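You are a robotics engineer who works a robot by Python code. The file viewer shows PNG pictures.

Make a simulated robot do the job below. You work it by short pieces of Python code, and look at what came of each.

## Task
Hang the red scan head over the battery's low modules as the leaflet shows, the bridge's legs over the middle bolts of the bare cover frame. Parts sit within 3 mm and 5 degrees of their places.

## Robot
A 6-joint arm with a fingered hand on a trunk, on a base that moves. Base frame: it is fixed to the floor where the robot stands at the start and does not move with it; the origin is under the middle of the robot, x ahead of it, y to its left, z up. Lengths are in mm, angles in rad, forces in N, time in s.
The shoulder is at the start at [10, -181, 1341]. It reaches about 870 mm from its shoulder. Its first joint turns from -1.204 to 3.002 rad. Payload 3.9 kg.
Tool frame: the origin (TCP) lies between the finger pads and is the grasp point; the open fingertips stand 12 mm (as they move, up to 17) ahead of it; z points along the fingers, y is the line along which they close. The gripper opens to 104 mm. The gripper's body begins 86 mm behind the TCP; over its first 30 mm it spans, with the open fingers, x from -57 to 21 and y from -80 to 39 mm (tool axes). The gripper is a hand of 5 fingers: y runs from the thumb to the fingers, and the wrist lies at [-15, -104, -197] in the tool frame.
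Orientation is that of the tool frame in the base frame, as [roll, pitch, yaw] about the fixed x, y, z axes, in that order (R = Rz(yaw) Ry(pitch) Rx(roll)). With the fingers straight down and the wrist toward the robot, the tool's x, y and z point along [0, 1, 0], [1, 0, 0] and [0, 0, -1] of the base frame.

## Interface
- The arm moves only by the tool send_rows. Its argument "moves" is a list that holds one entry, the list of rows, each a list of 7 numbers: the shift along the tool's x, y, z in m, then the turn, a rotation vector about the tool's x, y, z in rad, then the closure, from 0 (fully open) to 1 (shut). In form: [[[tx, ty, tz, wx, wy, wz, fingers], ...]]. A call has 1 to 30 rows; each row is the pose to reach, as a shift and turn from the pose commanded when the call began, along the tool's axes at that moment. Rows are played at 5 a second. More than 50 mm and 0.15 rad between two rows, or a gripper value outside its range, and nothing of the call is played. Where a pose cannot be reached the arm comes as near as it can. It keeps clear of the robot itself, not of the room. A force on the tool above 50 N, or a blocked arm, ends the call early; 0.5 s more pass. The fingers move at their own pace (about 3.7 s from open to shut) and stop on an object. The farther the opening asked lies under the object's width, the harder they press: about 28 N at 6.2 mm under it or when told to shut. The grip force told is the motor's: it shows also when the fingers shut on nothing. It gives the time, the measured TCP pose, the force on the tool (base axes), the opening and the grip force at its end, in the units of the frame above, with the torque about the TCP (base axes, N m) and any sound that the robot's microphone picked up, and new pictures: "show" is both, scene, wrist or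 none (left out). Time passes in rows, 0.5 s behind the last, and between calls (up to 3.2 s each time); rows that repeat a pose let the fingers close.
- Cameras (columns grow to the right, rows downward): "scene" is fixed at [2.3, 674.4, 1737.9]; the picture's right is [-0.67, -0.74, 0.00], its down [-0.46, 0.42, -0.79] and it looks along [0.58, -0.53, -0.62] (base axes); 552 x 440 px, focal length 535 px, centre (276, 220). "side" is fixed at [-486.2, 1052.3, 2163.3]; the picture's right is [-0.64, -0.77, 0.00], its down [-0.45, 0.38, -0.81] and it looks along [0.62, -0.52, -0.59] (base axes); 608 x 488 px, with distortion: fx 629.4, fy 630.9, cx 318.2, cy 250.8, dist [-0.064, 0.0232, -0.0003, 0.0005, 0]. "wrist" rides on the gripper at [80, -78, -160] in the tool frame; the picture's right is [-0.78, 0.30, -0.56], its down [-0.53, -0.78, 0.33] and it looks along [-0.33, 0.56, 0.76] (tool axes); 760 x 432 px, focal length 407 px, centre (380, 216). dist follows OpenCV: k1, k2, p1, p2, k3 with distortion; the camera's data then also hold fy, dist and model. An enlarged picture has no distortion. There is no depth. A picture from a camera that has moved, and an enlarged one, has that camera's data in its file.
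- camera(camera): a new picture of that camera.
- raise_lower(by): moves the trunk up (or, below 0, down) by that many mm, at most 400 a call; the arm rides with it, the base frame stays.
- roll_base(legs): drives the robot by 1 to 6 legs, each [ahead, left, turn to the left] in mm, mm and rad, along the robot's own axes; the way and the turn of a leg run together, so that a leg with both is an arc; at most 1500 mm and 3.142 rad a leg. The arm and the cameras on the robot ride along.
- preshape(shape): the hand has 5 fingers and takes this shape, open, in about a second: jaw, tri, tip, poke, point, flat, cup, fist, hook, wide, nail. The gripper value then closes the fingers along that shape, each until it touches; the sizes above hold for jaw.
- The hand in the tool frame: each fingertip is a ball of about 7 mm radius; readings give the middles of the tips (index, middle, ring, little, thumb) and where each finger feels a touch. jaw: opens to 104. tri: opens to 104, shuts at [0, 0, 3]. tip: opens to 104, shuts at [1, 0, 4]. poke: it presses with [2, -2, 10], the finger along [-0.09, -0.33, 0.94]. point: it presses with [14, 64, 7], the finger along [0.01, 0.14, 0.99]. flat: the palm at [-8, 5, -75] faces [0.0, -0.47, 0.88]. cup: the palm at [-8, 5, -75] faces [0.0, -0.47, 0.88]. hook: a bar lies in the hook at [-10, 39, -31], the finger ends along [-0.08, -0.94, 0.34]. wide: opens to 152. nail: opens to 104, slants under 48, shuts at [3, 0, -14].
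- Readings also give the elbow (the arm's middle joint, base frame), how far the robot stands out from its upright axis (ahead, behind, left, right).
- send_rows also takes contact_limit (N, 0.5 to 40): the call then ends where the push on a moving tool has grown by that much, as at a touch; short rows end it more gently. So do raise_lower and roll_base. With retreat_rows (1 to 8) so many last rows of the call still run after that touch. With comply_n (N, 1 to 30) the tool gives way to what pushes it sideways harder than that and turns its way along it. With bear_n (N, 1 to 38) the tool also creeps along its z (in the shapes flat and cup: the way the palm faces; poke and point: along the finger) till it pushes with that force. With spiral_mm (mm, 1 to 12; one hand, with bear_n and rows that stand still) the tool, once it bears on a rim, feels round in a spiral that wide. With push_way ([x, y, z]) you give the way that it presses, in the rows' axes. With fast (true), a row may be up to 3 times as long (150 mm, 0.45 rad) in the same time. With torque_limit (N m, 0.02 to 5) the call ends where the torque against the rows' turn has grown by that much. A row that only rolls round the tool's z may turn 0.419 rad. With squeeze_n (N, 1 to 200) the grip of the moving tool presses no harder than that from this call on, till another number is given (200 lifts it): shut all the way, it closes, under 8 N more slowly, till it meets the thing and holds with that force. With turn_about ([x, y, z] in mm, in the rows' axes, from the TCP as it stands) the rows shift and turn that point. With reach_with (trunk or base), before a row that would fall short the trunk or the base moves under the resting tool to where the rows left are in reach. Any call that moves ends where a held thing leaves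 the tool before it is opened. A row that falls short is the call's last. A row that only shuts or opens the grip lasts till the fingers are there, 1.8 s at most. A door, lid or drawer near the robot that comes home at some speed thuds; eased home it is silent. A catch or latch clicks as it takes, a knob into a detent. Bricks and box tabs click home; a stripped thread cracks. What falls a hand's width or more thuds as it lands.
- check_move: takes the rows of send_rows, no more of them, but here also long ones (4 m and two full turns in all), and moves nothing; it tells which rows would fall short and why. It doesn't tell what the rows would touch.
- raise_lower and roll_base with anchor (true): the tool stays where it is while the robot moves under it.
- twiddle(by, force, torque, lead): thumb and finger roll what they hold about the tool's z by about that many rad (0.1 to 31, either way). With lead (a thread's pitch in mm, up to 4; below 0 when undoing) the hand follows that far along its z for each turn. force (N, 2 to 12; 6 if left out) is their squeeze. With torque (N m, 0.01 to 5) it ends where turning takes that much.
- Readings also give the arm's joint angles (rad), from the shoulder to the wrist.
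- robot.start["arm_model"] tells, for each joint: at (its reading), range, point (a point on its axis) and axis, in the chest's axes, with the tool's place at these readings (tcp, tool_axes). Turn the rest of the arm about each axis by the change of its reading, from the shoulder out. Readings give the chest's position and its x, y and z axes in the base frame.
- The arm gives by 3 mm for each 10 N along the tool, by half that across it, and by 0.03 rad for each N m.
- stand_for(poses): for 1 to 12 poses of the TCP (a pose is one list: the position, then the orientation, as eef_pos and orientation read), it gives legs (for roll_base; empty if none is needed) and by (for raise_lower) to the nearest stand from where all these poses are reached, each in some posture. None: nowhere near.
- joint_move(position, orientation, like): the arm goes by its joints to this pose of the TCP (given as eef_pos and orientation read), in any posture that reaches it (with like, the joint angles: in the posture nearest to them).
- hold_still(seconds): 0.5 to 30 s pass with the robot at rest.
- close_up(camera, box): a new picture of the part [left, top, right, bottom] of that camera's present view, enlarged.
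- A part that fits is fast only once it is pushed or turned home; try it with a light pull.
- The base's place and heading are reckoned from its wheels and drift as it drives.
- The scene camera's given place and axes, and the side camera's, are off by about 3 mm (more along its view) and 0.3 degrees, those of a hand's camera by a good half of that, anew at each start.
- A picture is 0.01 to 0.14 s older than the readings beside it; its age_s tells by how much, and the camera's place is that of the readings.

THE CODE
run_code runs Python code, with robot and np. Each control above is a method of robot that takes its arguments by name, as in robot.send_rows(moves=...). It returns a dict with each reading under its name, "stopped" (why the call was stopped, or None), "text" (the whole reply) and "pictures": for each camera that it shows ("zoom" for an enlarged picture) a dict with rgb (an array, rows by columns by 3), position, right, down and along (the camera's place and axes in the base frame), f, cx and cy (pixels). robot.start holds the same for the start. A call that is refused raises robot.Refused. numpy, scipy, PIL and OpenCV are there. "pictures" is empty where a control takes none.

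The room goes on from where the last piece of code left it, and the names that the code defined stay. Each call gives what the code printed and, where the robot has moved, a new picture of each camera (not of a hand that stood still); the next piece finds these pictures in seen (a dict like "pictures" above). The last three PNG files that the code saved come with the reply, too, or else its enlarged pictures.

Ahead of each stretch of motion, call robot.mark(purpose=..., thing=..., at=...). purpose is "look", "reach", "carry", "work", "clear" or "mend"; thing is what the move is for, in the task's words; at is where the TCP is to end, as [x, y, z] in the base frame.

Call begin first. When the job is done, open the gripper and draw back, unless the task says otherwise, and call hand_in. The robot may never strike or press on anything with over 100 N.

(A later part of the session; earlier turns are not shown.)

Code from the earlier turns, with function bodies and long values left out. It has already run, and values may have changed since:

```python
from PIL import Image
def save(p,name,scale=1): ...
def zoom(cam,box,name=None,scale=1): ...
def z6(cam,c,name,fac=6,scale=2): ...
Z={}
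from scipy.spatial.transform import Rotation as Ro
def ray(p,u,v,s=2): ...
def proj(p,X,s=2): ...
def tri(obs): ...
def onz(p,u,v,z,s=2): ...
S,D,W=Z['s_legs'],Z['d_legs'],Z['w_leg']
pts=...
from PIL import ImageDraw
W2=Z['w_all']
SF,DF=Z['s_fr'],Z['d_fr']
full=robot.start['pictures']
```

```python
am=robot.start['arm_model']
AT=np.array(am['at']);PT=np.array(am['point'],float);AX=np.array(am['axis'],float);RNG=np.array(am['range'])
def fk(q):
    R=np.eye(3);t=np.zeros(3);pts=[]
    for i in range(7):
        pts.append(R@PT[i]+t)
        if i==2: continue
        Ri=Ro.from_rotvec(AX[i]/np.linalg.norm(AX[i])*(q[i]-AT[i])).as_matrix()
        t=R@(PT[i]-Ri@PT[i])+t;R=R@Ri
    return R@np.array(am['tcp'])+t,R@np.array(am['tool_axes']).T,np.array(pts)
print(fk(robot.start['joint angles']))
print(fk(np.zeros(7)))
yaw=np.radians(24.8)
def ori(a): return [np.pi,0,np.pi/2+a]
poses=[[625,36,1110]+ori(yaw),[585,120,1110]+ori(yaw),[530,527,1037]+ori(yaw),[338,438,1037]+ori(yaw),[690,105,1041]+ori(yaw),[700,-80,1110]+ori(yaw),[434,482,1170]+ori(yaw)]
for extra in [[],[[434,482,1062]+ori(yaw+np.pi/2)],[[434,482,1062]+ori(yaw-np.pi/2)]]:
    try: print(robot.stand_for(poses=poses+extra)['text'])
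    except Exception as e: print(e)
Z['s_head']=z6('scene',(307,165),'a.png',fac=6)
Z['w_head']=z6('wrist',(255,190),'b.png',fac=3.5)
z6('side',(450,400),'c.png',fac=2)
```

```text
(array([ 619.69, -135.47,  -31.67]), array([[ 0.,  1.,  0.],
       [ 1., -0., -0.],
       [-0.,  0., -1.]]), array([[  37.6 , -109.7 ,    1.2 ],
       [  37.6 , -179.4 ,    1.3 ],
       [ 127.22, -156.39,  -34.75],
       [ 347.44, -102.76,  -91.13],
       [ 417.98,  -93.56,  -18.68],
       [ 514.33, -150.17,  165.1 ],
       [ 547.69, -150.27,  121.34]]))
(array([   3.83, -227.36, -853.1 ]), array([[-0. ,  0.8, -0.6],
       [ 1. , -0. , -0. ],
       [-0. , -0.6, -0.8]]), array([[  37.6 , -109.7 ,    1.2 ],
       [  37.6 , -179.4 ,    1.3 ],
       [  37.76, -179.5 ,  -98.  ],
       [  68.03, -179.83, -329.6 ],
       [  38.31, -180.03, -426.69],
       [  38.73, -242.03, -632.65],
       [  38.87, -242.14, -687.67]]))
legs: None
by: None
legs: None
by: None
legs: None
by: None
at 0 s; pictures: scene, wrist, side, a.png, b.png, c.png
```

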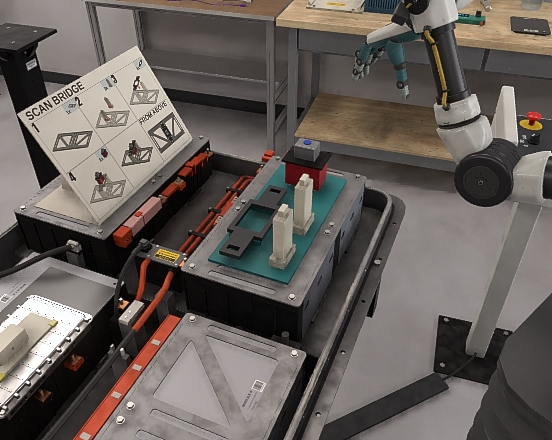

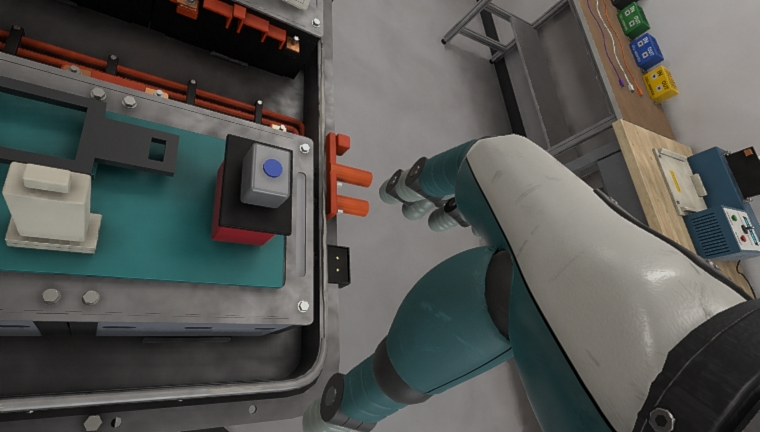

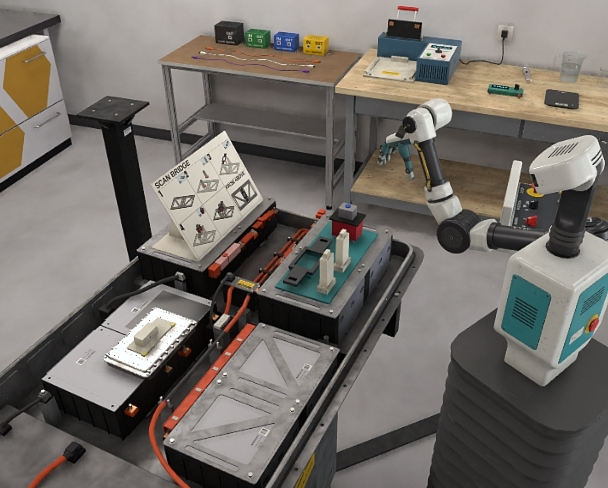

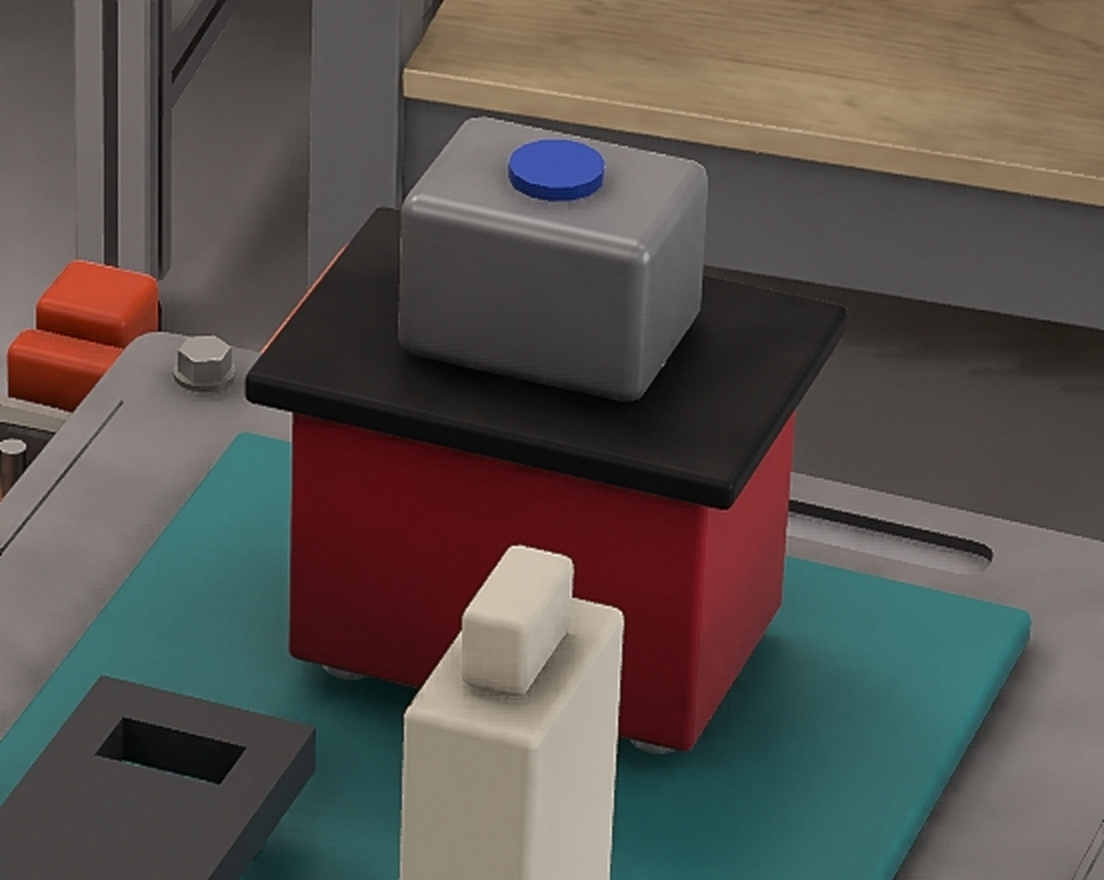

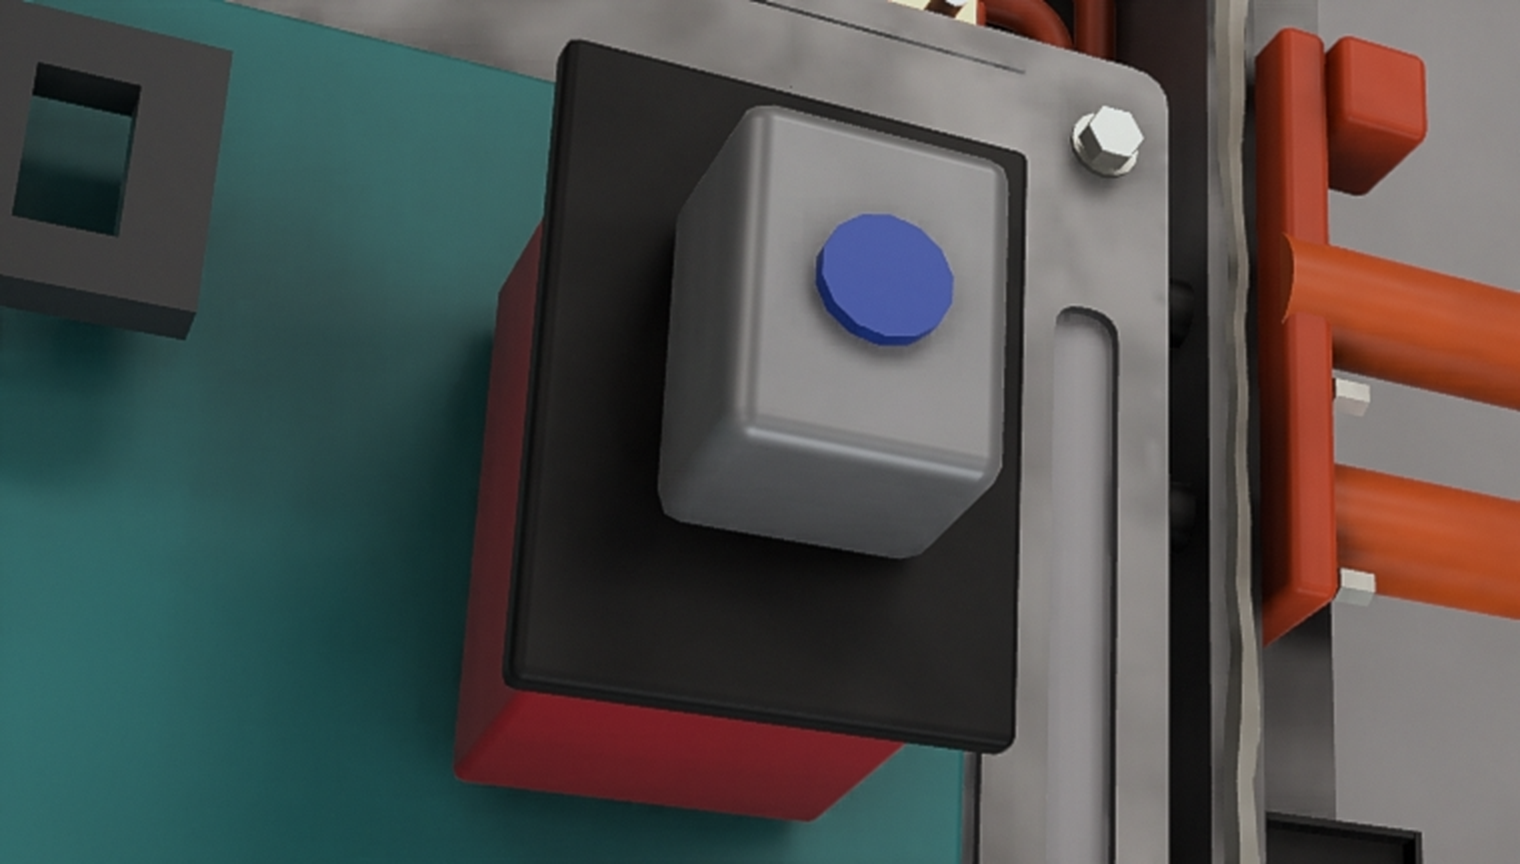

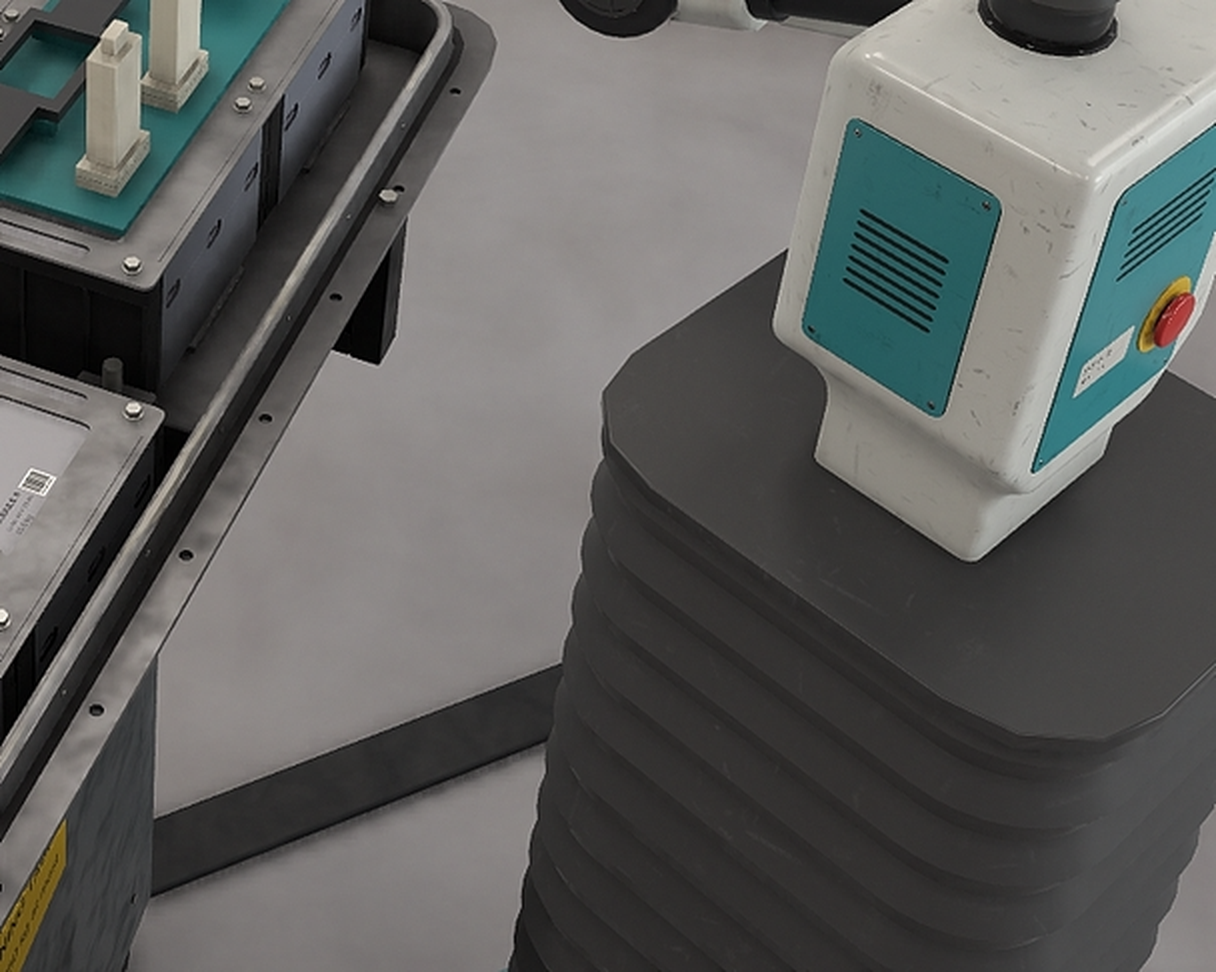

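```python
U=np.array([np.cos(yaw),np.sin(yaw),0]);V=np.array([-np.sin(yaw),np.cos(yaw),0]);EZ=np.array([0,0,1.])
def uv(X): return np.array([X@U,X@V,X[2]])
pz=z6('side',(450,400),None,fac=2)
print('strip',[uv(onz(pz,*a,0)) for a in [(155,820),(155,895),(560,665),(550,742)]])
for z in [850,880,900,920]:
    print('flange',z,[uv(onz(pz,*a,z)) for a in [(157,655),(490,70),(0,920)]])
print('bellows',[onz(pz,*a,1080) for a in [(603,395),(640,350),(610,445),(1040,735),(785,255)]])
sc=full['scene']
print('pedestal',[onz(sc,*a,0,s=1) for a in [(437,315),(435,372),(490,385),(510,333)]])
print('strip',[onz(sc,*a,0,s=1) for a in [(435,373),(448,392),(325,425)]])
def Rtool(a,tilt=0):
    return Ro.from_euler('xyz',ori(a)).as_matrix()
def chestT(stand):
    x,y,h,dz=stand
    R=Ro.from_euler('z',h).as_matrix()
    return R,np.array([x,y,0])+R@np.array([-23.2,0.8,1339.8+dz])
JI=[0,1,3,4,5,6]
def fkJ(q):
    R=np.eye(3);t=np.zeros(3);P=[];A=[]
    for i in JI:
        a=AX[i]/np.linalg.norm(AX[i]);P.append(R@PT[i]+t);A.append(R@a)
        th=q[i]-AT[i];K=np.array([[0,-a[2],a[1]],[a[2],0,-a[0]],[-a[1],a[0],0]])
        Ri=np.eye(3)+np.sin(th)*K+(1-np.cos(th))*K@K
        t=R@(PT[i]-Ri@PT[i])+t;R=R@Ri
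    p=R@np.array(am['tcp'])+t;P=np.array(P);A=np.array(A)
    return p,R@np.array(am['tool_axes']).T,np.vstack([np.cross(A,p-P).T,200*A.T])
def ik(stand,X,Rt,q0=None,lim=True):
    Rc,pc=chestT(stand);x=Rc.T@(np.array(X)-pc);Rr=Rc.T@Rt
    q=np.array(AT if q0 is None else q0,float)
    for it in range(40):
        p,R,J=fkJ(q)
        e=np.r_[x-p,200*Ro.from_matrix(Rr@R.T).as_rotvec()]
        if np.linalg.norm(e)<0.05: break
        dq=np.linalg.solve(J.T@J+25*np.eye(6),J.T@e)
        m=np.abs(dq).max()
        if m>0.4: dq*=0.4/m
        q[JI]+=dq
        q[3]=max(q[3],0.2)
    marg=np.minimum(q-RNG[:,0],RNG[:,1]-q)[JI]
    return q,np.linalg.norm(e),marg.min()
for P in poses:
    print(P[:3],ik((0,0,0,0),P[:3],Rtool(yaw)))
```

```text
strip [array([ 609.89, -309.77,    0.  ]), array([ 573.72, -228.24,    0.  ]), array([ 288.18, -685.19,    0.  ]), array([ 268.35, -580.21,    0.  ])]
flange 850 [array([422.16, 147.09, 850.  ]), array([ 420.34, -578.26,  850.  ]), array([426.09, 372.92, 850.  ])]
flange 880 [array([412.52, 170.21, 880.  ]), array([ 410.74, -538.57,  880.  ]), array([416.36, 390.88, 880.  ])]
flange 900 [array([406.09, 185.63, 900.  ]), array([ 404.34, -512.11,  900.  ]), array([409.87, 402.86, 900.  ])]
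flange 920 [array([399.66, 201.04, 920.  ]), array([ 397.94, -485.65,  920.  ]), array([403.38, 414.83, 920.  ])]
bellows [array([ 155.54,   93.27, 1080.  ]), array([ 167.03,   44.04, 1080.  ]), array([ 124.59,  123.19, 1080.  ]), array([-164.38,  112.77, 1080.  ]), array([ 164.48, -101.23, 1080.  ])]
pedestal [array([ 686.02, -877.13,    0.  ]), array([ 522.41, -625.71,    0.  ]), array([ 348.98, -730.21,    0.  ]), array([  425.76, -1017.76,     0.  ])]
strip [array([ 519.74, -621.84,    0.  ]), array([ 438.13, -586.78,    0.  ]), array([ 653.63, -150.04,   -0.  ])]
[625, 36, 1110] (array([ 0.87, -0.49,  0.  ,  1.24, -0.22, -1.51, -0.21]), np.float64(0.00033513225525964787), np.float64(-0.09091988269549706))
[585, 120, 1110] (array([ 0.79, -0.71,  0.  ,  1.23, -0.44, -1.45, -0.16]), np.float64(0.014739228976920475), np.float64(-0.307282757366846))
[530, 527, 1037] (array([ 1.68, -1.12,  0.  ,  0.2 , -0.35, -0.69,  0.85]), np.float64(448.12912326058694), np.float64(-0.720493895646541))
[338, 438, 1037] (array([ 0.23, -1.29,  0.  ,  0.5 , -1.65, -0.93,  0.75]), np.float64(0.0020791209257120112), np.float64(-0.8855346772031547))
[690, 105, 1041] (array([ 1.23, -0.46,  0.  ,  0.29, -0.16, -0.91,  0.01]), np.float64(0.007935656062841351), np.float64(-0.06309480314860794))
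[700, -80, 1110] (array([ 1.08, -0.19,  0.  ,  0.93,  0.09, -1.39, -0.28]), np.float64(0.0027400443872691743), np.float64(0.2123205463364062))
[434, 482, 1170] (array([ 1.78, -1.24,  0.  ,  0.2 , -0.21, -1.12,  0.76]), np.float64(322.2070328674194), np.float64(-0.8417372764510407))
at 0 s; pictures: 021_zoom.png
```

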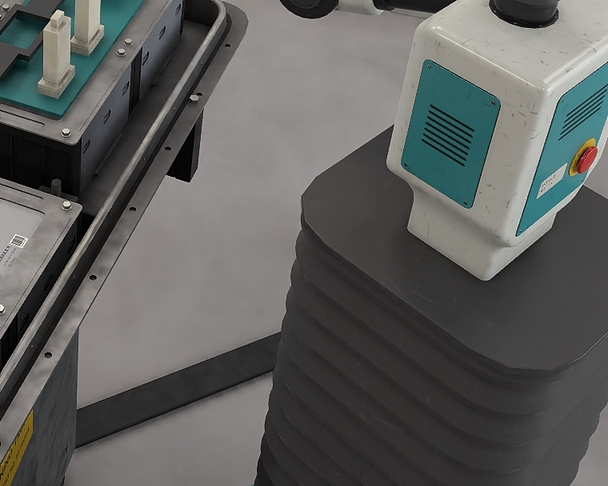

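```python
from scipy.optimize import minimize
def XW(u,v,z): return U*u+V*v+EZ*z
tasks={'legA':([620,36,1110],0),'legB':([580,120,1110],0),'far':([530,527,1037],0),'near':([338,438,1037],0),'beam':([690,105,1041],0),'head':([720,-70,1105],0),'headhi':([434,482,1220],0),'headlo':([434,482,1085],0)}
def evalst(s,tk,verbose=False):
    b=XW(s[0],s[1],0);st=(b[0],b[1],yaw+s[2],s[3]);ms=[]
    for k,(X,a) in tk.items():
        q,e,m=ik(st,X,Rtool(yaw+a),q0=[0.7,0.2,0,1.2,0,-1.3,a*0.8])
        m=min(m,q[3]-0.25)-e/100;ms.append(m)
        if verbose: print(k,q,round(e,1),round(m,2))
    return min(ms)
import time
t0=time.time();res=[]
for u in [0,50,100]:
  for v in [0,100,200,300,400]:
    for h in [-0.3,0,0.3,0.6,0.9]:
      for dz in [0,-80]:
        res.append((evalst((u,v,h,dz),tasks),u,v,h,dz))
res.sort(reverse=True);print(time.time()-t0)
for r in res[:12]: print(r)
evalst(res[0][1:],tasks,True)
```

```text
5.219312906265259
(np.float64(-0.23774533446631127), 0, 200, 0.3, 0)
(np.float64(-0.27200278668190564), 0, 200, 0.3, -80)
(np.float64(-0.4019441842668907), 0, 100, 0.3, 0)
(np.float64(-0.4467159114793816), 0, 100, 0.3, -80)
(np.float64(-0.5317242934855827), 50, 300, 0, -80)
(np.float64(-0.5556467433495349), 0, 200, 0, 0)
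(np.float64(-0.6164272005147173), 0, 200, 0, -80)
(np.float64(-0.6175611348553567), 50, 0, 0.3, 0)
(np.float64(-0.6195176471609269), 50, 100, 0.3, 0)
(np.float64(-0.6727842664649237), 0, 0, 0.3, -80)
(np.float64(-0.6872492201132173), 50, 0, 0.3, -80)
(np.float64(-0.6971302295897762), 50, 100, 0.3, -80)
legA [-0.13  1.57  0.    1.82  1.26 -0.91  0.59] 88.6 -0.19
legB [-0.23  1.61  0.    1.97  1.03 -0.89  0.92] 12.1 0.42
far [ 0.88 -0.19  0.    0.98 -0.38 -1.27  0.41] 0.0 0.21
near [ 0.31 -0.64  0.    1.86 -0.78 -1.46  0.09] 0.0 -0.24
beam [ 0.5   0.83  0.    1.32  0.68 -1.25  0.11] 0.0 0.76
head [ 0.58  1.15  0.    1.    1.08 -1.22 -0.25] 0.0 0.75
headhi [ 0.95 -0.36  0.    1.53 -0.55 -1.86  0.2 ] 0.0 0.04
headlo [ 0.66 -0.37  0.    1.54 -0.55 -1.58  0.25] 0.0 0.03
at 0 s; pictures: none, as the robot has not moved
```

```python
t0=time.time();res=[]
for u in [-150,-100,-50,0,50]:
  for v in [50,100,150,200,250,300]:
    for h in [-0.15,0,0.15,0.3,0.45,0.6]:
      for dz in [0,-60]:
        res.append((evalst((u,v,h,dz),tasks),u,v,h,dz))
res.sort(reverse=True);print(time.time()-t0)
for r in res[:6]: print(r)
for r in res[:4]:
    o=minimize(lambda s:-evalst((s[0]*100,s[1]*100,s[2]/5,min(s[3]*100,10)),tasks),[r[1]/100+.01,r[2]/100,r[3]*5+.01,r[4]/100-.1],method='Nelder-Mead',options=dict(maxfev=250,initial_simplex=np.array([r[1]/100,r[2]/100,r[3]*5,r[4]/100])+np.vstack([np.zeros(4),0.3*np.eye(4)])))
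    s=(o.x[0]*100,o.x[1]*100,o.x[2]/5,min(o.x[3]*100,10));print(np.array(s),-o.fun)
evalst(s,tasks,True)
```

```text
11.484836339950562
(np.float64(-0.12431893823396403), 0, 250, 0.3, -60)
(np.float64(-0.15420896960878383), 0, 250, 0.3, 0)
(np.float64(-0.18925237104153197), -50, 200, 0.3, 0)
(np.float64(-0.2015452767411727), -50, 150, 0.3, -60)
(np.float64(-0.22012476377642615), -50, 200, 0.3, -60)
(np.float64(-0.23538494799399245), -50, 100, 0.45, -60)
[-74.29 189.68   0.42 -23.33] 0.08229521822674987
[-66.72 195.14   0.42  10.  ] 0.09216655260881479
[-74.03 189.82   0.43 -33.62] 0.1011612034826243
[-83.47 167.44   0.44 -84.14] 0.07696245075911258
legA [ 0.17  1.49  0.    1.58  1.22 -1.17  0.48] 40.4 0.44
legB [ 0.43  1.18  0.    1.74  0.9  -1.51  0.54] 0.0 0.5
far [ 1.35 -0.02  0.    0.33 -0.31 -1.1   0.52] 0.0 0.08
near [ 0.67 -0.32  0.    1.68 -0.59 -1.74  0.28] 0.0 0.08
beam [ 0.86  0.84  0.    1.02  0.57 -1.35 -0.  ] 0.0 0.65
head [ 1.33  1.02  0.    0.48  0.52 -1.35 -0.51] 14.8 0.08
headhi [ 1.3  -0.12  0.    1.12 -0.36 -1.83  0.35] 0.0 0.18
headlo [ 0.99 -0.13  0.    1.26 -0.38 -1.66  0.38] 0.0 0.27
at 0 s; pictures: none, as the robot has not moved
```

```python
def best(tk,dzs=(0,)):
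    res=[]
    for u in [-100,-50,0,50]:
      for v in [0,100,200,300,400]:
        for h in [-0.3,0,0.2,0.4,0.6,0.8]:
          for dz in dzs: res.append((evalst((u,v,h,dz),tk),u,v,h,dz))
    res.sort(reverse=True);out=[]
    for r in res[:3]:
        f=lambda s:(min(s[0]*100,70),s[1]*100,s[2]/5,r[4])
        o=minimize(lambda s:-evalst(f(s),tk),[0,0,0],method='Nelder-Mead',options=dict(maxfev=150,initial_simplex=np.array([r[1]/100,r[2]/100,r[3]*5])+np.vstack([np.zeros(3),0.3*np.eye(3)])))
        out.append((-o.fun,f(o.x)))
    out.sort(reverse=True);print(out[0][0],np.array(out[0][1]));evalst(out[0][1],tk,True)
best({k:tasks[k] for k in ['legA','legB','far','near']})
best({k:tasks[k] for k in ['legB','near']})
best({k:tasks[k] for k in ['legA','far']})
best({'beam':tasks['beam'],'bp':([434,482,1062],np.pi/2)})
best({k:tasks[k] for k in ['head','headhi','headlo']})
best({'beam':tasks['beam'],'bp':([434,482,1062],np.pi/2),**{k:tasks[k] for k in ['head','headhi','headlo','legA','far']}})
```

```text
0.3530739667183621 [-89.7  275.19   0.42   0.  ]
legA [-0.5   1.82  0.    1.15  2.03 -0.58 -0.04] 0.0 0.65
legB [-0.    1.44  0.    1.5   1.19 -0.96  0.43] 0.0 1.01
far [ 1.08  0.12  0.    0.6  -0.16 -1.08  0.36] 0.0 0.35
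near [ 0.43 -0.05  0.    1.84 -0.29 -1.65  0.31] 0.0 0.35
0.6810053183763052 [-272.35   83.48    0.85    0.  ]
legB [ 0.6   1.13  0.    0.93  0.71 -1.19  0.27] 0.0 0.68
near [ 0.87  0.3   0.    0.95 -0.2  -1.32  0.67] 0.0 0.68
0.6834194628713657 [-79.08 332.05   0.47   0.  ]
legA [-0.03  1.53  0.    0.94  1.69 -0.89 -0.21] 0.0 0.69
far [ 0.9   0.28  0.    0.93 -0.01 -1.23  0.3 ] 0.0 0.68
0.5421621971408267 [-47.55 -64.73   0.79   0.  ]
beam [-0.07  1.19  0.    1.73  0.7  -1.21  1.  ] 16.3 0.62
bp [ 1.1   0.14  0.    0.79  0.56 -1.46 -0.83] 0.0 0.54
0.49576143227336 [-160.69   61.43    0.73    0.  ]
head [ 0.33  1.37  0.    0.75  1.25 -1.01 -0.09] 0.0 0.5
headhi [ 1.3   0.12  0.    0.75 -0.33 -1.51  0.55] 0.0 0.5
headlo [ 1.07  0.12  0.    0.77 -0.32 -1.31  0.64] 0.0 0.52
0.2300184637791501 [-64.98 179.4    0.41   0.  ]
beam [ 0.67  0.81  0.    1.03  0.62 -1.19  0.01] 0.0 0.78
bp [ 1.02  0.12  0.    0.96  0.68 -1.71 -1.06] 0.0 0.29
head [ 1.07  1.04  0.    0.49  0.74 -1.2  -0.51] 0.0 0.24
headhi [ 1.06 -0.17  0.    1.32 -0.4  -1.78  0.33] 0.0 0.23
headlo [ 0.79 -0.17  0.    1.33 -0.41 -1.53  0.39] 0.0 0.23
legA [-0.17  1.6   0.    1.64  1.27 -0.84  0.58] 59.7 0.28
far [ 1.14 -0.05  0.    0.48 -0.33 -1.05  0.53] 0.0 0.23
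at 0 s; pictures: none, as the robot has not moved
```

```python
def evalp(s,tk,verbose=False):
    b=XW(s[0],s[1],0);st=(b[0],b[1],yaw+s[2],s[3]);ms=[]
    for k,(X,a) in tk.items():
        q,e,m=ik(st,X,Rtool(yaw+a),q0=[0.8,0.2,0,1.2,0,-1.4,-a*0.7])
        sv=np.linalg.svd(fkJ(q)[2])[1][-1]
        ms.append(min(m/0.15,sv/60)-e/20)
        if verbose: print('  ',k,q,round(e,1),'lim',round(m,2),'sv',round(sv))
    return min(ms)
def best2(tk,dzs=(0,)):
    res=[]
    for u in [-100,-50,0,50]:
      for v in [0,100,200,300,400]:
        for h in [-0.2,0,0.2,0.4,0.6]:
          for dz in dzs: res.append((evalp((u,v,h,dz),tk),u,v,h,dz))
    res.sort(reverse=True);out=[]
    for r in res[:3]:
        f=lambda s:(min(s[0]*100,70),s[1]*100,s[2]/5,r[4])
        o=minimize(lambda s:-evalp(f(s),tk),[0,0,0],method='Nelder-Mead',options=dict(maxfev=150,initial_simplex=np.array([r[1]/100,r[2]/100,r[3]*5])+np.vstack([np.zeros(3),0.3*np.eye(3)])))
        out.append((-o.fun,f(o.x)))
    out.sort(reverse=True);print(round(out[0][0],2),np.array(out[0][1]));evalp(out[0][1],tk,True)
    return out[0][1]
tasks['bp']=([434,482,1062],np.pi/2)
for ks in [['legA','legB','far','near'],['legB','far','near'],['legB','far'],['legA','near'],['legA','far'],['beam','bp'],['legA','far','beam','bp'],['head','headhi','headlo'],['beam','bp','head','headhi','headlo']]:
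    print(ks);best2({k:tasks[k] for k in ks})
```

```text
['legA', 'legB', 'far', 'near']
0.71 [-62.47 288.37   0.25   0.  ]
   legA [ 0.7   0.97  0.    1.1   0.86 -1.32 -0.16] 0.0 lim 0.68 sv 43
   legB [ 0.55  0.91  0.    1.44  0.77 -1.4   0.12] 0.0 lim 0.61 sv 56
   far [ 1.1  -0.05  0.    0.57 -0.22 -1.06  0.33] 0.0 lim 0.35 sv 43
   near [ 0.43 -0.29  0.    1.8  -0.43 -1.59  0.13] 0.0 lim 0.11 sv 93
['legB', 'far', 'near']
0.97 [-41.7  356.5    0.14   0.  ]
   legB [ 0.74  0.81  0.    1.23  0.73 -1.41 -0.12] 0.0 lim 0.6 sv 58
   far [ 1.03 -0.07  0.    0.73 -0.16 -1.13  0.2 ] 0.0 lim 0.34 sv 58
   near [ 0.4  -0.26  0.    1.89 -0.33 -1.63  0.03] 0.0 lim 0.15 sv 88
['legB', 'far']
1.19 [ -6.8  338.32   0.03   0.  ]
   legB [ 0.72  0.68  0.    1.38  0.66 -1.5  -0.09] 0.0 lim 0.51 sv 71
   far [ 0.96 -0.22  0.    0.84 -0.25 -1.18  0.19] 0.0 lim 0.18 sv 71
['legA', 'near']
1.04 [-184.39   22.26    0.52    0.  ]
   legA [ 0.71  0.78  0.    1.25  0.48 -1.41  0.24] 0.0 lim 0.6 sv 62
   near [ 0.99 -0.25  0.    0.73 -0.56 -1.24  0.74] 0.0 lim 0.16 sv 62
['legA', 'far']
0.99 [-18.11 273.11   0.1    0.  ]
   legA [ 0.7   0.82  0.    1.29  0.77 -1.42 -0.11] 0.0 lim 0.58 sv 60
   far [ 1.02 -0.25  0.    0.72 -0.33 -1.13  0.32] 0.0 lim 0.15 sv 60
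['beam', 'bp']
1.37 [  6.71 142.46   0.24   0.  ]
   beam [ 0.57  0.61  0.    1.41  0.47 -1.36  0.13] 0.0 lim 0.64 sv 82
   bp [ 0.92 -0.2   0.    1.16  0.49 -1.8  -1.01] 0.0 lim 0.21 sv 82
['legA', 'far', 'beam', 'bp']
0.93 [-19.39 226.22   0.16   0.  ]
   legA [ 0.51  0.92  0.    1.51  0.83 -1.4   0.1 ] 0.0 lim 0.6 sv 56
   far [ 1.03 -0.26  0.    0.67 -0.38 -1.12  0.41] 0.0 lim 0.14 sv 56
   beam [ 0.87  0.56  0.    0.92  0.48 -1.23 -0.18] 0.0 lim 0.78 sv 56
   bp [ 0.99 -0.1   0.    1.04  0.59 -1.81 -1.12] 0.0 lim 0.2 sv 68
['head', 'headhi', 'headlo']
0.74 [-97.97  42.53   0.43   0.  ]
   head [ 0.65  0.97  0.    1.12  0.76 -1.29  0.03] 0.0 lim 0.72 sv 44
   headhi [ 1.37 -0.29  0.    0.58 -0.46 -1.44  0.64] 0.0 lim 0.11 sv 44
   headlo [ 1.14 -0.29  0.    0.59 -0.53 -1.24  0.71] 0.0 lim 0.11 sv 48
['beam', 'bp', 'head', 'headhi', 'headlo']
0.61 [-62.45 114.34   0.38   0.  ]
   beam [ 0.68  0.66  0.    1.16  0.46 -1.27  0.11] 0.0 lim 0.74 sv 69
   bp [ 1.16 -0.03  0.    0.69  0.58 -1.57 -1.09] 0.0 lim 0.37 sv 36
   head [ 0.62  1.06  0.    1.06  0.9  -1.25 -0.09] 0.0 lim 0.76 sv 36
   headhi [ 1.14 -0.31  0.    1.1  -0.49 -1.67  0.43] 0.0 lim 0.09 sv 90
   headlo [ 0.88 -0.31  0.    1.1  -0.53 -1.43  0.48] 0.0 lim 0.09 sv 93
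at 0 s; pictures: none, as the robot has not moved
```

```python
print('legB foot',[uv(onz(S,*a,1021)) for a in [(360,803),(487,841),(582,680)]])
print('legB foot top',[uv(onz(S,*a,1037)) for a in [(360,746),(488,786),(582,626)]])
print('legB col bottom',[uv(onz(S,*a,1037)) for a in [(392,724),(485,750),(555,645)]])
print('legB col top',[uv(onz(S,*a,1131)) for a in [(392,415),(487,445),(561,334)]])
print('legB tenon',[uv(onz(S,*a,1145)) for a in [(434,347),(480,362),(521,297),(475,287)]])
print('legA foot',[uv(onz(S,*a,1021)) for a in [(655,558),(738,424)]])
print('beam',np.array([uv(onz(D,*a,1045.3)) for a in [(449,175),(602,215),(174,754),(7,705),(277,293),(74,531),(361,616),(292,331),(138,513),(348,574),(463,206),(549,229),(530,254),(443,231),(89,656),(183,683),(159,715),(64,687)]]))
print('beam bottom',uv(onz(D,174,786,1036.3)),uv(onz(D,174,786,1035.3)))
SH,WH=Z['s_head'],Z['w_head']
for k,a,b in [('btn',(557,165),(887,275)),('fl1',(246,380),(570,38)),('fl2',(735,487),(505,682)),('fl3',(848,308),(1015,748)),('fl4',(378,207),(1028,155)),('body',(694,751),(454,778)),('body2',(783,606),(815,822)),('knob',(640,247),(745,428)),('knob2',(708,166),(995,472)),('knob3',(403,200),(757,105)),('knobb',(638,403),(660,515)),('bolt',(204,348),(1117,131))]:
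    X,e=tri([(SH,*a),(WH,*b)]);print(k,uv(X),e)
```

```text
legB foot [array([ 597.01,  -89.86, 1021.  ]), array([ 564.92,  -89.57, 1021.  ]), array([ 565.13, -150.29, 1021.  ])]
legB foot top [array([ 597.74,  -91.84, 1037.  ]), array([ 565.36,  -90.85, 1037.  ]), array([ 565.94, -151.39, 1037.  ])]
legB col bottom [array([ 593.92, -101.68, 1037.  ]), array([ 570.62, -101.86, 1037.  ]), array([ 569.33, -142.46, 1037.  ])]
legB col top [array([ 592.25,  -98.65, 1131.  ]), array([ 569.11,  -97.01, 1131.  ]), array([ 569.  , -140.46, 1131.  ])]
legB tenon [array([ 586.22, -107.93, 1145.  ]), array([ 574.94, -106.87, 1145.  ]), array([ 575.59, -132.29, 1145.  ]), array([ 586.37, -131.75, 1145.  ])]
legA foot [array([ 565.06, -199.95, 1021.  ]), array([ 564.32, -258.72, 1021.  ])]
beam [[ 690.72 -312.27 1045.3 ]
 [ 646.98 -312.68 1045.3 ]
 [ 646.76  -66.53 1045.3 ]
 [ 691.05  -66.08 1045.3 ]
 [ 707.83 -245.21 1045.3 ]
 [ 708.26 -133.6  1045.3 ]
 [ 629.91 -133.13 1045.3 ]
 [ 697.01 -231.89 1045.3 ]
 [ 697.41 -146.83 1045.3 ]
 [ 639.99 -146.76 1045.3 ]
 [ 681.37 -300.95 1045.3 ]
 [ 656.79 -301.02 1045.3 ]
 [ 656.53 -288.68 1045.3 ]
 [ 681.23 -288.45 1045.3 ]
 [ 682.1   -91.15 1045.3 ]
 [ 657.01  -91.49 1045.3 ]
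 [ 656.64  -78.14 1045.3 ]
 [ 681.98  -77.98 1045.3 ]]
beam bottom [ 646.52  -65.67 1036.3 ] [ 647.1   -66.75 1035.3 ]
btn [ 630.86 -385.54 1131.53] [0.4, 0.4]
fl1 [ 679.37 -350.82 1092.48] [0.3, 0.3]
fl2 [ 580.46 -349.71 1093.7 ] [1.0, 1.0]
fl3 [ 581.99 -421.12 1091.87] [1.1, 1.1]
fl4 [ 680.13 -421.1  1092.  ] [0.5, 0.5]
body [ 588.18 -357.83 1027.05] [0.6, 0.6]
body2 [ 588.84 -413.87 1025.67] [0.9, 0.9]
knob [ 607.39 -369.09 1127.65] [1.3, 1.3]
knob2 [ 606.9  -402.96 1127.55] [0.3, 0.3]
knob3 [ 654.61 -368.04 1127.7 ] [0.8, 0.8]
knobb [ 606.48 -367.52 1095.53] [0.5, 0.5]
bolt [ 737.2  -468.73 1018.83] [0.6, 0.6]
at 0 s; pictures: none, as the robot has not moved
```

```python
src=r'''
from scipy.ndimage import map_coordinates, gaussian_filter
P={};PR={}   # values, priors (mean,sigma)
def par(n,v,s):
    P[n]=np.atleast_1d(np.array(v,float)).copy();PR[n]=(P[n].copy(),np.broadcast_to(np.array(s,float),P[n].shape).copy())
def rv(v):
    th=np.linalg.norm(v)
    if th<1e-12: return np.eye(3)
    a=np.asarray(v)/th;K=np.array([[0,-a[2],a[1]],[a[2],0,-a[0]],[-a[1],a[0],0]])
    return np.eye(3)+np.sin(th)*K+(1-np.cos(th))*K@K
def Rz(a): return rv([0,0,a])
def pose6(v): return rv([v[3],v[4],0])@Rz(v[5]),np.array(v[:3])
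STOP={}  # name -> (stand, R, p) as read
STAND={} # name -> pivot
def standT(s):
    v=P['st_'+s];R=rv(v[3:]);c=STAND[s]
    return R,c-R@c+v[:3]
def toolT(stop):
    s,R,p=STOP[stop];Rs,ts=standT(s);v=P['n_'+stop]
    return Rs@rv(v[3:])@R,Rs@(p+v[:3])+ts
def camT(pic):
    p=pic['p'];R=np.array([p['right'],p['down'],p['along']]).T;o=np.array(p['position'],float)
    if 'Ro' not in pic:
        u_,_,vt=np.linalg.svd(R);pic['Ro']=u_@vt
    R=pic['Ro']
    v=P['cam_'+pic['cam']]
    if pic['cam']=='wrist':
        Rt,pt=toolT(pic['stop']);R=Rt@HE_R;o=pt+Rt@HE_t
    return R@rv(v[3:]),o+R@v[:3]
def objT(o):
    # o: (kind, param, stop or None)
    R,t=pose6(P[o[1]])
    if o[2] is not None:
        Rt,pt=toolT(o[2]);F=np.array([[0,1,0],[1,0,0],[0,0,-1.]])
        return Rt@F@R,pt+Rt@F@t
    return R,t
def box_edges(c,h,r,skipbottom=False,crease=True):
    E=[];c=np.array(c,float);h=np.array(h,float)-r;I=np.eye(3)
    for ax in range(3):
        a,b=[i for i in range(3) if i!=ax]
        for sa in (-1,1):
            for sb in (-1,1):
                if skipbottom and b==2 and sb==-1: continue
                m=c+I[a]*sa*h[a]+I[b]*sb*h[b]
                E.append(np.r_[m-I[ax]*h[ax],m+I[ax]*h[ax],I[a]*sa,I[b]*sb,r,float(crease)])
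    return E
def prism_edges(poly,z0,z1,hole=False,bottom=True,vert=True):
    E=[];n=len(poly);poly=np.array(poly,float);N=[]
    for i in range(n):
        d=poly[(i+1)%n]-poly[i];nn=np.array([d[1],-d[0],0])/np.linalg.norm(d);N.append(-nn if hole else nn)
    for i in range(n):
        a,b=poly[i],poly[(i+1)%n]
        E.append(np.r_[a,z1,b,z1,N[i],0,0,1,0,1])
        if bottom: E.append(np.r_[a,z0,b,z0,N[i],0,0,-1,0,1])
        if vert: E.append(np.r_[a,z0,a,z1,N[i],N[i-1],0,0])
    return E
def rect(cx,cy,a,b): return [(cx-a,cy-b),(cx+a,cy-b),(cx+a,cy+b),(cx-a,cy+b)]
_mc={}
def model(kind):
    d=P['d_'+kind];key=(kind,d.tobytes())
    if key in _mc: return _mc[key]
    if kind=='leg':
        fx,fy,fz,cx,cy,cz,tx,ty,tz,r1,r2,r0=d
        B=[((0,0,fz/2),(fx/2,fy/2,fz/2)),((0,0,(fz+cz)/2),(cx/2,cy/2,(cz-fz)/2)),((0,0,(cz+tz)/2),(tx/2,ty/2,(tz-cz)/2))]
        E=box_edges(*B[0],r0,crease=False)+box_edges(*B[1],r1,True,False)+box_edges(*B[2],r2,True,False);rr=[r0,r1,r2]
    if kind=='head':
        bx,by,z0,z1,fx,fy,z2,kx,ky,z3,r0,r1,r2=d
        B=[((0,0,(z0+z1)/2),(bx/2,by/2,(z1-z0)/2)),((0,0,(z1+z2)/2),(fx/2,fy/2,(z2-z1)/2)),((0,0,(z2+z3)/2),(kx/2,ky/2,(z3-z2)/2))]
        E=box_edges(*B[0],r0,crease=False)+box_edges(*B[1],r1,False,False)+box_edges(*B[2],r2,True,False);rr=[r0,r1,r2]
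    if kind=='beam':  # long axis x, origin on the top face
        L,w,FL,FW,wl,ww,sp,hx,hy,t=d/np.array([2]*9+[1])
        out=[(-L,-w),(-FL,-w),(-FL,-FW),(FL,-FW),(FL,-w),(L,-w),(L,w),(FL,w),(FL,FW),(-FL,FW),(-FL,w),(-L,w)]
        E=prism_edges(out,-t,0)+prism_edges(rect(0,0,wl,ww),-t,0,True,vert=False)+prism_edges(rect(sp,0,hx,hy),-t,0,True,False,False)+prism_edges(rect(-sp,0,hx,hy),-t,0,True,False,False)
        B=[]
        def bb(x0,x1,y0,y1): B.append((((x0+x1)/2,(y0+y1)/2,-t/2),(abs(x1-x0)/2,abs(y1-y0)/2,t/2)))
        for s in (-1,1):
            bb(-FL,FL,s*ww,s*FW);bb(s*wl,s*FL,-FW,FW);bb(s*wl,s*(sp-hx),-w,w);bb(s*(sp+hx),s*L,-w,w);bb(s*wl,s*L,hy,w);bb(s*wl,s*L,-hy,-w)
        rr=[0]*len(B)
    if kind=='frame':  # origin at the height of the bolt tops
        a,p,l,R,ph,h=d;E=[];B=[];rr=[]
        for x in (-a,a):
            for y in (-l,-p,p,l):
                E+=prism_edges([(x+R*np.cos(ph+k*np.pi/3),y+R*np.sin(ph+k*np.pi/3)) for k in range(6)],-h,0,bottom=False)
    if len(_mc)>500: _mc.clear()
    _mc[key]=(np.array(E),[(np.array(c),np.array(h)) for c,h in B],rr)
    return _mc[key]
def pj(pic,X,T=None):
    R,o=T or camT(pic);Y=(X-o)@R;p=pic['p']
    return np.stack([p['cx']+p['f']*Y[...,0]/Y[...,2],p['cy']+p['f']*Y[...,1]/Y[...,2]],-1),Y[...,2]
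def samples(pic,step=7):
    T=camT(pic);o=T[1];H,Wd=pic['p']['rgb'].shape[:2];out=[]
    occ=[]
    for ob in pic['objs']:
        R,t=objT(ob);E,B,rr=model(ob[0])
        for (c,h),r in zip(B,rr): occ.append((ob,R,t,c,h,r))
    for ob in pic['objs']:
        if ob[1] in pic.get('skip',()): continue
        R,t=objT(ob);E=model(ob[0])[0];ol=R.T@(o-t)
        for k,e in enumerate(E):
            a,b,n1,n2,r,cr=e[:3],e[3:6],e[6:9],e[9:12],e[12],e[13]
            vv=ol-(a+b)/2;dist=np.linalg.norm(vv);f1=(vv@n1-r)/dist;f2=(vv@n2-r)/dist
            if f1<=0 and f2<=0: continue
            if f1>0 and f2>0 and not cr: continue
            m=np.cross(b-a,vv);m/=np.linalg.norm(m)
            sg=1. if m@(n1+n2)>0 else -1.
            m*=sg
            uvv,zz=pj(pic,np.array([a,b])@R.T+t,T)
            if zz.min()<30: continue
            ln=np.linalg.norm(uvv[1]-uvv[0])
            if ln<8: continue
            n=int(min(max((ln-6)//step,1),30));s=(3+(ln-6)*(np.arange(n)+.5)/n)/ln
            X=(a+np.outer(s,b-a)+m*r)@R.T+t
            q,zz=pj(pic,X,T);ok=(q[:,0]>10)&(q[:,0]<Wd-10)&(q[:,1]>10)&(q[:,1]<H-10)
            if not ok.any(): continue
            Xo=X+(R@m)*(0.45*r+0.05)+R@(n1+n2)*0.05
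            for ob2,R2,t2,c,h,r2 in occ:
                hh=h+(0 if ob2 is ob else 0.7)
                A=(Xo-t2)@R2-c;Dd=(R2.T@(o-t2)-c)-A;Dd[np.abs(Dd)<1e-9]=1e-9
                t1=(-hh-A)/Dd;t2_=(hh-A)/Dd
                tn=np.minimum(t1,t2_).max(1);tf=np.maximum(t1,t2_).min(1)
                ok&=~((tn<tf)&(tf>0))
            if 'mask' in pic:
                ii=np.clip(q.astype(int),0,[Wd-1,H-1]);ok&=~pic['mask'][ii[:,1],ii[:,0]]
            if ok.any(): out.append((ob,k,sg,q[ok],(uvv[1]-uvv[0])/ln,float(zz.mean())))
    return out
def measure(pic,wmm):
    if 'g' not in pic: pic['g']=[gaussian_filter(np.asarray(pic['p']['rgb'][...,c],np.float32),0.7) for c in range(3)]
    obs=[]
    for ob,k,sg,q,d,z in samples(pic):
        w=max(wmm*pic['p']['f']/z,2.0);nrm=np.array([-d[1],d[0]])
        ts=np.arange(-w-1,w+1.01,0.25);al=np.arange(-2,2.1,1)
        G=q[:,None,None,:]+ts[None,:,None,None]*nrm+al[None,None,:,None]*d-0.5
        pr=np.stack([map_coordinates(g,[G[...,1],G[...,0]],order=1,mode='nearest').mean(2) for g in pic['g']],-1)
        gr=np.linalg.norm(pr[:,4:]-pr[:,:-4],axis=-1);tt=ts[2:-2]
        for i in range(len(q)):
            g=gr[i];pk=np.where((g[1:-1]>=g[:-2])&(g[1:-1]>g[2:]))[0]+1
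            if len(pk)==0: continue
            j=pk[np.argmax(g[pk]*np.exp(-0.5*(tt[pk]/w)**2))]
            if g[j]<7: continue
            lo,hi=max(j-5,0),min(j+6,len(g));ww=np.clip(g[lo:hi]-0.7*g[j],0,None)
            t_=(ww*tt[lo:hi]).sum()/ww.sum()
            obs.append((ob,k,sg,q[i]+t_*nrm,min(1,np.sqrt(4/len(q)))))
    pic['obs']={}
    for ob in set(o[0] for o in obs):
        L=[o for o in obs if o[0]==ob]
        pic['obs'][ob]=(np.array([o[1] for o in L]),np.array([o[2] for o in L]),np.array([o[3] for o in L]),np.array([o[4] for o in L]))
def resid(pic):
    Rc,o=camT(pic);p=pic['p'];rs=[];ws=[]
    for ob,(k,sg,q,w) in pic['obs'].items():
        R,t=objT(ob);E=model(ob[0])[0][k];ol=R.T@(o-t)
        dr=np.c_[(q[:,0]-p['cx'])/p['f'],(q[:,1]-p['cy'])/p['f'],np.ones(len(q))]@(R.T@Rc).T
        m=np.cross(E[:,3:6]-E[:,:3],-dr);m*=(sg/np.linalg.norm(m,axis=1))[:,None]
        dist=np.linalg.norm(ol-(E[:,:3]+E[:,3:6])/2,axis=1)
        e=((ol-E[:,:3])*m).sum(1)-E[:,12]
        rs.append(e/np.hypot(0.4*dist/p['f'],0.05));ws.append(w)
    return (np.concatenate(rs),np.concatenate(ws)) if rs else (np.zeros(0),np.zeros(0))
def deps(pic):
    D={'cam_'+pic['cam']}
    def st(s): D.update(['n_'+s,'st_'+STOP[s][0]])
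    if pic['cam']=='wrist': st(pic['stop'])
    for ob in pic['obs']:
        D.update([ob[1],'d_'+ob[0]])
        if ob[2]: st(ob[2])
    return D
COV={}
def solve(pics,free=None,its=5):
    names=sorted(set().union(*[deps(p) for p in pics]))
    if free is not None: names=[n for n in names if (free(n) if callable(free) else n in free)]
    ix={};n=0
    for k in names: ix[k]=np.arange(n,n+len(P[k]));n+=len(P[k])
    for it in range(its):
        Hm=np.zeros((n,n));g=np.zeros(n)
        for pic in pics:
            r,w=resid(pic)
            if len(r)==0: continue
            J=[];I=[]
            for k in deps(pic):
                if k not in ix: continue
                for j in range(len(P[k])):
                    h=1e-5;P[k][j]+=h;J.append((resid(pic)[0]-r)/h);P[k][j]-=h;I.append(ix[k][j])
            if not I: continue
            J=np.array(J).T;c=max(1.5,1.5*np.median(np.abs(r)));W_=w**2/(1+(r/c)**2)**1.5
            Hm[np.ix_(I,I)]+=J.T@(J*W_[:,None]);g[I]+=J.T@(W_*r)
        for k in names:
            Hm[ix[k],ix[k]]+=1/PR[k][1]**2;g[ix[k]]+=(P[k]-PR[k][0])/PR[k][1]**2
        s=1/np.sqrt(np.diag(Hm));C=np.linalg.inv(Hm*np.outer(s,s))*np.outer(s,s);dx=-C@g
        for k in names: P[k]+=dx[ix[k]]
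    COV['C']=C;COV['ix']=ix
def sd(fun):
    f0=np.array(fun());J=np.zeros((len(f0),len(COV['C'])))
    for k,I in COV['ix'].items():
        for j,i in enumerate(I):
            P[k][j]+=1e-5;J[:,i]=(np.array(fun())-f0)/1e-5;P[k][j]-=1e-5
    return f0,np.sqrt(np.diag(J@COV['C']@J.T))
def report(pics):
    for pic in pics:
        r,w=resid(pic)
        if len(r): print(pic['name'],len(r),'med %.2f'%np.median(np.abs(r)),'out %.2f'%np.mean(np.abs(r)>3),end=' | ')
    print()
def overlay(pic,name=None,s=2):
    im=Image.fromarray(np.asarray(pic['p']['rgb']).astype(np.uint8));im=im.resize((im.width*s,im.height*s),Image.LANCZOS);dr=ImageDraw.Draw(im)
    for ob,k,sg,q,d,z in samples(pic):
        for x in q: dr.line([tuple((x-2*d)*s-.5),tuple((x+2*d)*s-.5)],fill=(0,255,0))
    if 'obs' in pic and pic['obs']:
        r=resid(pic)[0];Q=np.concatenate([v[2] for v in pic['obs'].values()])
        for x,e in zip(Q*s-.5,r):
            if abs(e)>3: dr.ellipse([x[0]-1,x[1]-1,x[0]+1,x[1]+1],fill=(255,0,255))
    if name: im.save(name)
    return im
def montage(ims,name,cols=2,s=1):
    w=max(i.width for i in ims);h=max(i.height for i in ims);M=Image.new('RGB',(w*cols,h*((len(ims)+cols-1)//cols)))
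    for k,i in enumerate(ims): M.paste(i,((k%cols)*w,(k//cols)*h))
    if s!=1: M=M.resize((int(M.width*s),int(M.height*s)),Image.LANCZOS)
    M.save(name)
PICS=[]
def add_stop(name,stand,r):
    STOP[name]=(stand,Ro.from_euler('xyz',r['orientation']).as_matrix(),np.array(r['eef_pos'],float));par('n_'+name,np.zeros(6),[.4,.4,.4,.0015,.0015,.0015])
def shot(cam,X,fac,objs,stop=None,name=''):
    if cam=='wrist': c=pj({'p':full['wrist'],'cam':cam,'stop':stop},np.array(X,float))[0]
    else:
        c=pj({'p':full[cam],'cam':cam},np.array(X,float))[0]
        if cam=='side':
            cc=np.array([full[cam]['cx'],full[cam]['cy']]);r2=(((c-cc)/630)**2).sum();c=cc+(c-cc)*(1-0.064*r2+0.0232*r2*r2)
    pic={'p':z6(cam,c,None,fac),'cam':cam,'stop':stop,'objs':list(objs),'name':cam[:2]+':'+name};PICS.append(pic);return pic
'''
open('ba.py','w').write(src);exec(src)
r0=robot.start
Rt0=Ro.from_euler('xyz',r0['orientation']).as_matrix();w=full['wrist']
HE_R=Rt0.T@np.array([w['right'],w['down'],w['along']]).T;u_,_,vt=np.linalg.svd(HE_R);HE_R=u_@vt;HE_t=Rt0.T@(w['position']-np.array(r0['eef_pos']))
print(repr(r0['orientation']),HE_t,HE_R.round(4).tolist())
dg=np.radians
par('cam_scene',np.zeros(6),[3,3,5]+[dg(.3)]*3);par('cam_side',np.zeros(6),[3,3,5]+[dg(.3)]*3);par('cam_wrist',np.zeros(6),[1.7,1.7,2.5]+[dg(.18)]*3)
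STAND['0']=np.zeros(3);par('st_0',np.zeros(6),[.01]*3+[1e-5]*3);add_stop('s0','0',r0)
par('d_leg',[32.4,60.4,16,24,44,110,12,24,124,2,2,0.7],[2]*9+[.7,.7,.5])
par('d_beam',[246,44,112,78,85,57,210,13,25,10],2)
par('d_head',[84,56,4,66,100,72,72,48,34,108,1.5,1.5,3],[2]*10+[.7]*3)
par('d_frame',[105,14,217,5.77,0,5],[1,1,3,.5,.5,.01])
flat=[10,10,10,1e-4,1e-4,.1]
def o6(u,v,z,a=0): return np.r_[XW(u,v,z),0,0,yaw+a]
par('legB0',o6(581,-120,1021),flat);par('legA0',o6(581,-229.5,1021),flat);par('beam0',o6(669,-189.5,1045.3,-np.pi/2),flat);par('head0',o6(630.5,-385.7,1021),flat)
par('fr1',o6(629.5,-249,1019.5),flat);par('fr2',o6(595,255,955),flat)
FR1=('frame','fr1',None);FR2=('frame','fr2',None);LA0=('leg','legA0',None);LB0=('leg','legB0',None);BM0=('beam','beam0',None);HD0=('head','head0',None)
ALL0=[FR1,FR2,LA0,LB0,BM0,HD0]
print([uv(onz(DF,*b,955)) for b in [(434,297),(399,341),(863,458),(833,506),(663,12),(1064,146),(117,693),(582,896)]])
def opt(ob,x): R,t=objT(ob);return R@np.array(x,float)+t
for cam in ['scene','side']:
    for nm,X in [('legA',opt(LA0,[0,0,60])),('legB',opt(LB0,[0,0,60])),('beam1',opt(BM0,[60,0,0])),('beam2',opt(BM0,[-80,0,0])),('head',opt(HD0,[0,0,50])),('f1n',opt(FR1,[-105,0,0])),('f1nr',opt(FR1,[-105,-217,0])),('f1nl',opt(FR1,[-105,217,-30])),('f1fl',opt(FR1,[105,217,-30])),('f2f',opt(FR2,[105,0,0])),('f2nr',opt(FR2,[-105,-217,0]))]:
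        shot(cam,X,6,ALL0,name=nm)
for nm,X in [('f2n',opt(FR2,[-105,0,0])),('f2nl',opt(FR2,[-105,217,0])),('f2fl',opt(FR2,[105,217,0]))]: shot('side',X,6,ALL0,name=nm)
for nm,X,f in [('legA',opt(LA0,[0,0,60]),3.5),('beam',opt(BM0,[70,0,0]),3.5),('head',opt(HD0,[0,0,60]),3.2),('f1n',opt(FR1,[-105,0,0]),6),('f1nr',opt(FR1,[-105,-217,0]),6)]: shot('wrist',X,f,ALL0,'s0',nm)
PN={p['name']:p for p in PICS}
overlay(PN['wr:f1n'],'a.png');overlay(PN['sc:legB'],'b.png');overlay(PN['sc:f2f'],'c.png')
```

```text
[-3.14, -0.001, 1.571] [  78.98  -78.14 -160.  ] [[-0.7768, -0.5334, -0.3347], [0.2942, -0.7773, 0.556], [-0.5567, 0.3335, 0.7608]]
[array([700.94, 242.45, 955.  ]), array([700.91, 270.69, 955.  ]), array([490.25, 242.79, 955.  ]), array([489.96, 270.75, 955.  ]), array([700.17,  39.73, 955.  ]), array([489.82,  39.78, 955.  ]), array([701.4 , 473.45, 955.  ]), array([490.34, 474.21, 955.  ])]
at 0 s; pictures: a.png, b.png, c.png
```

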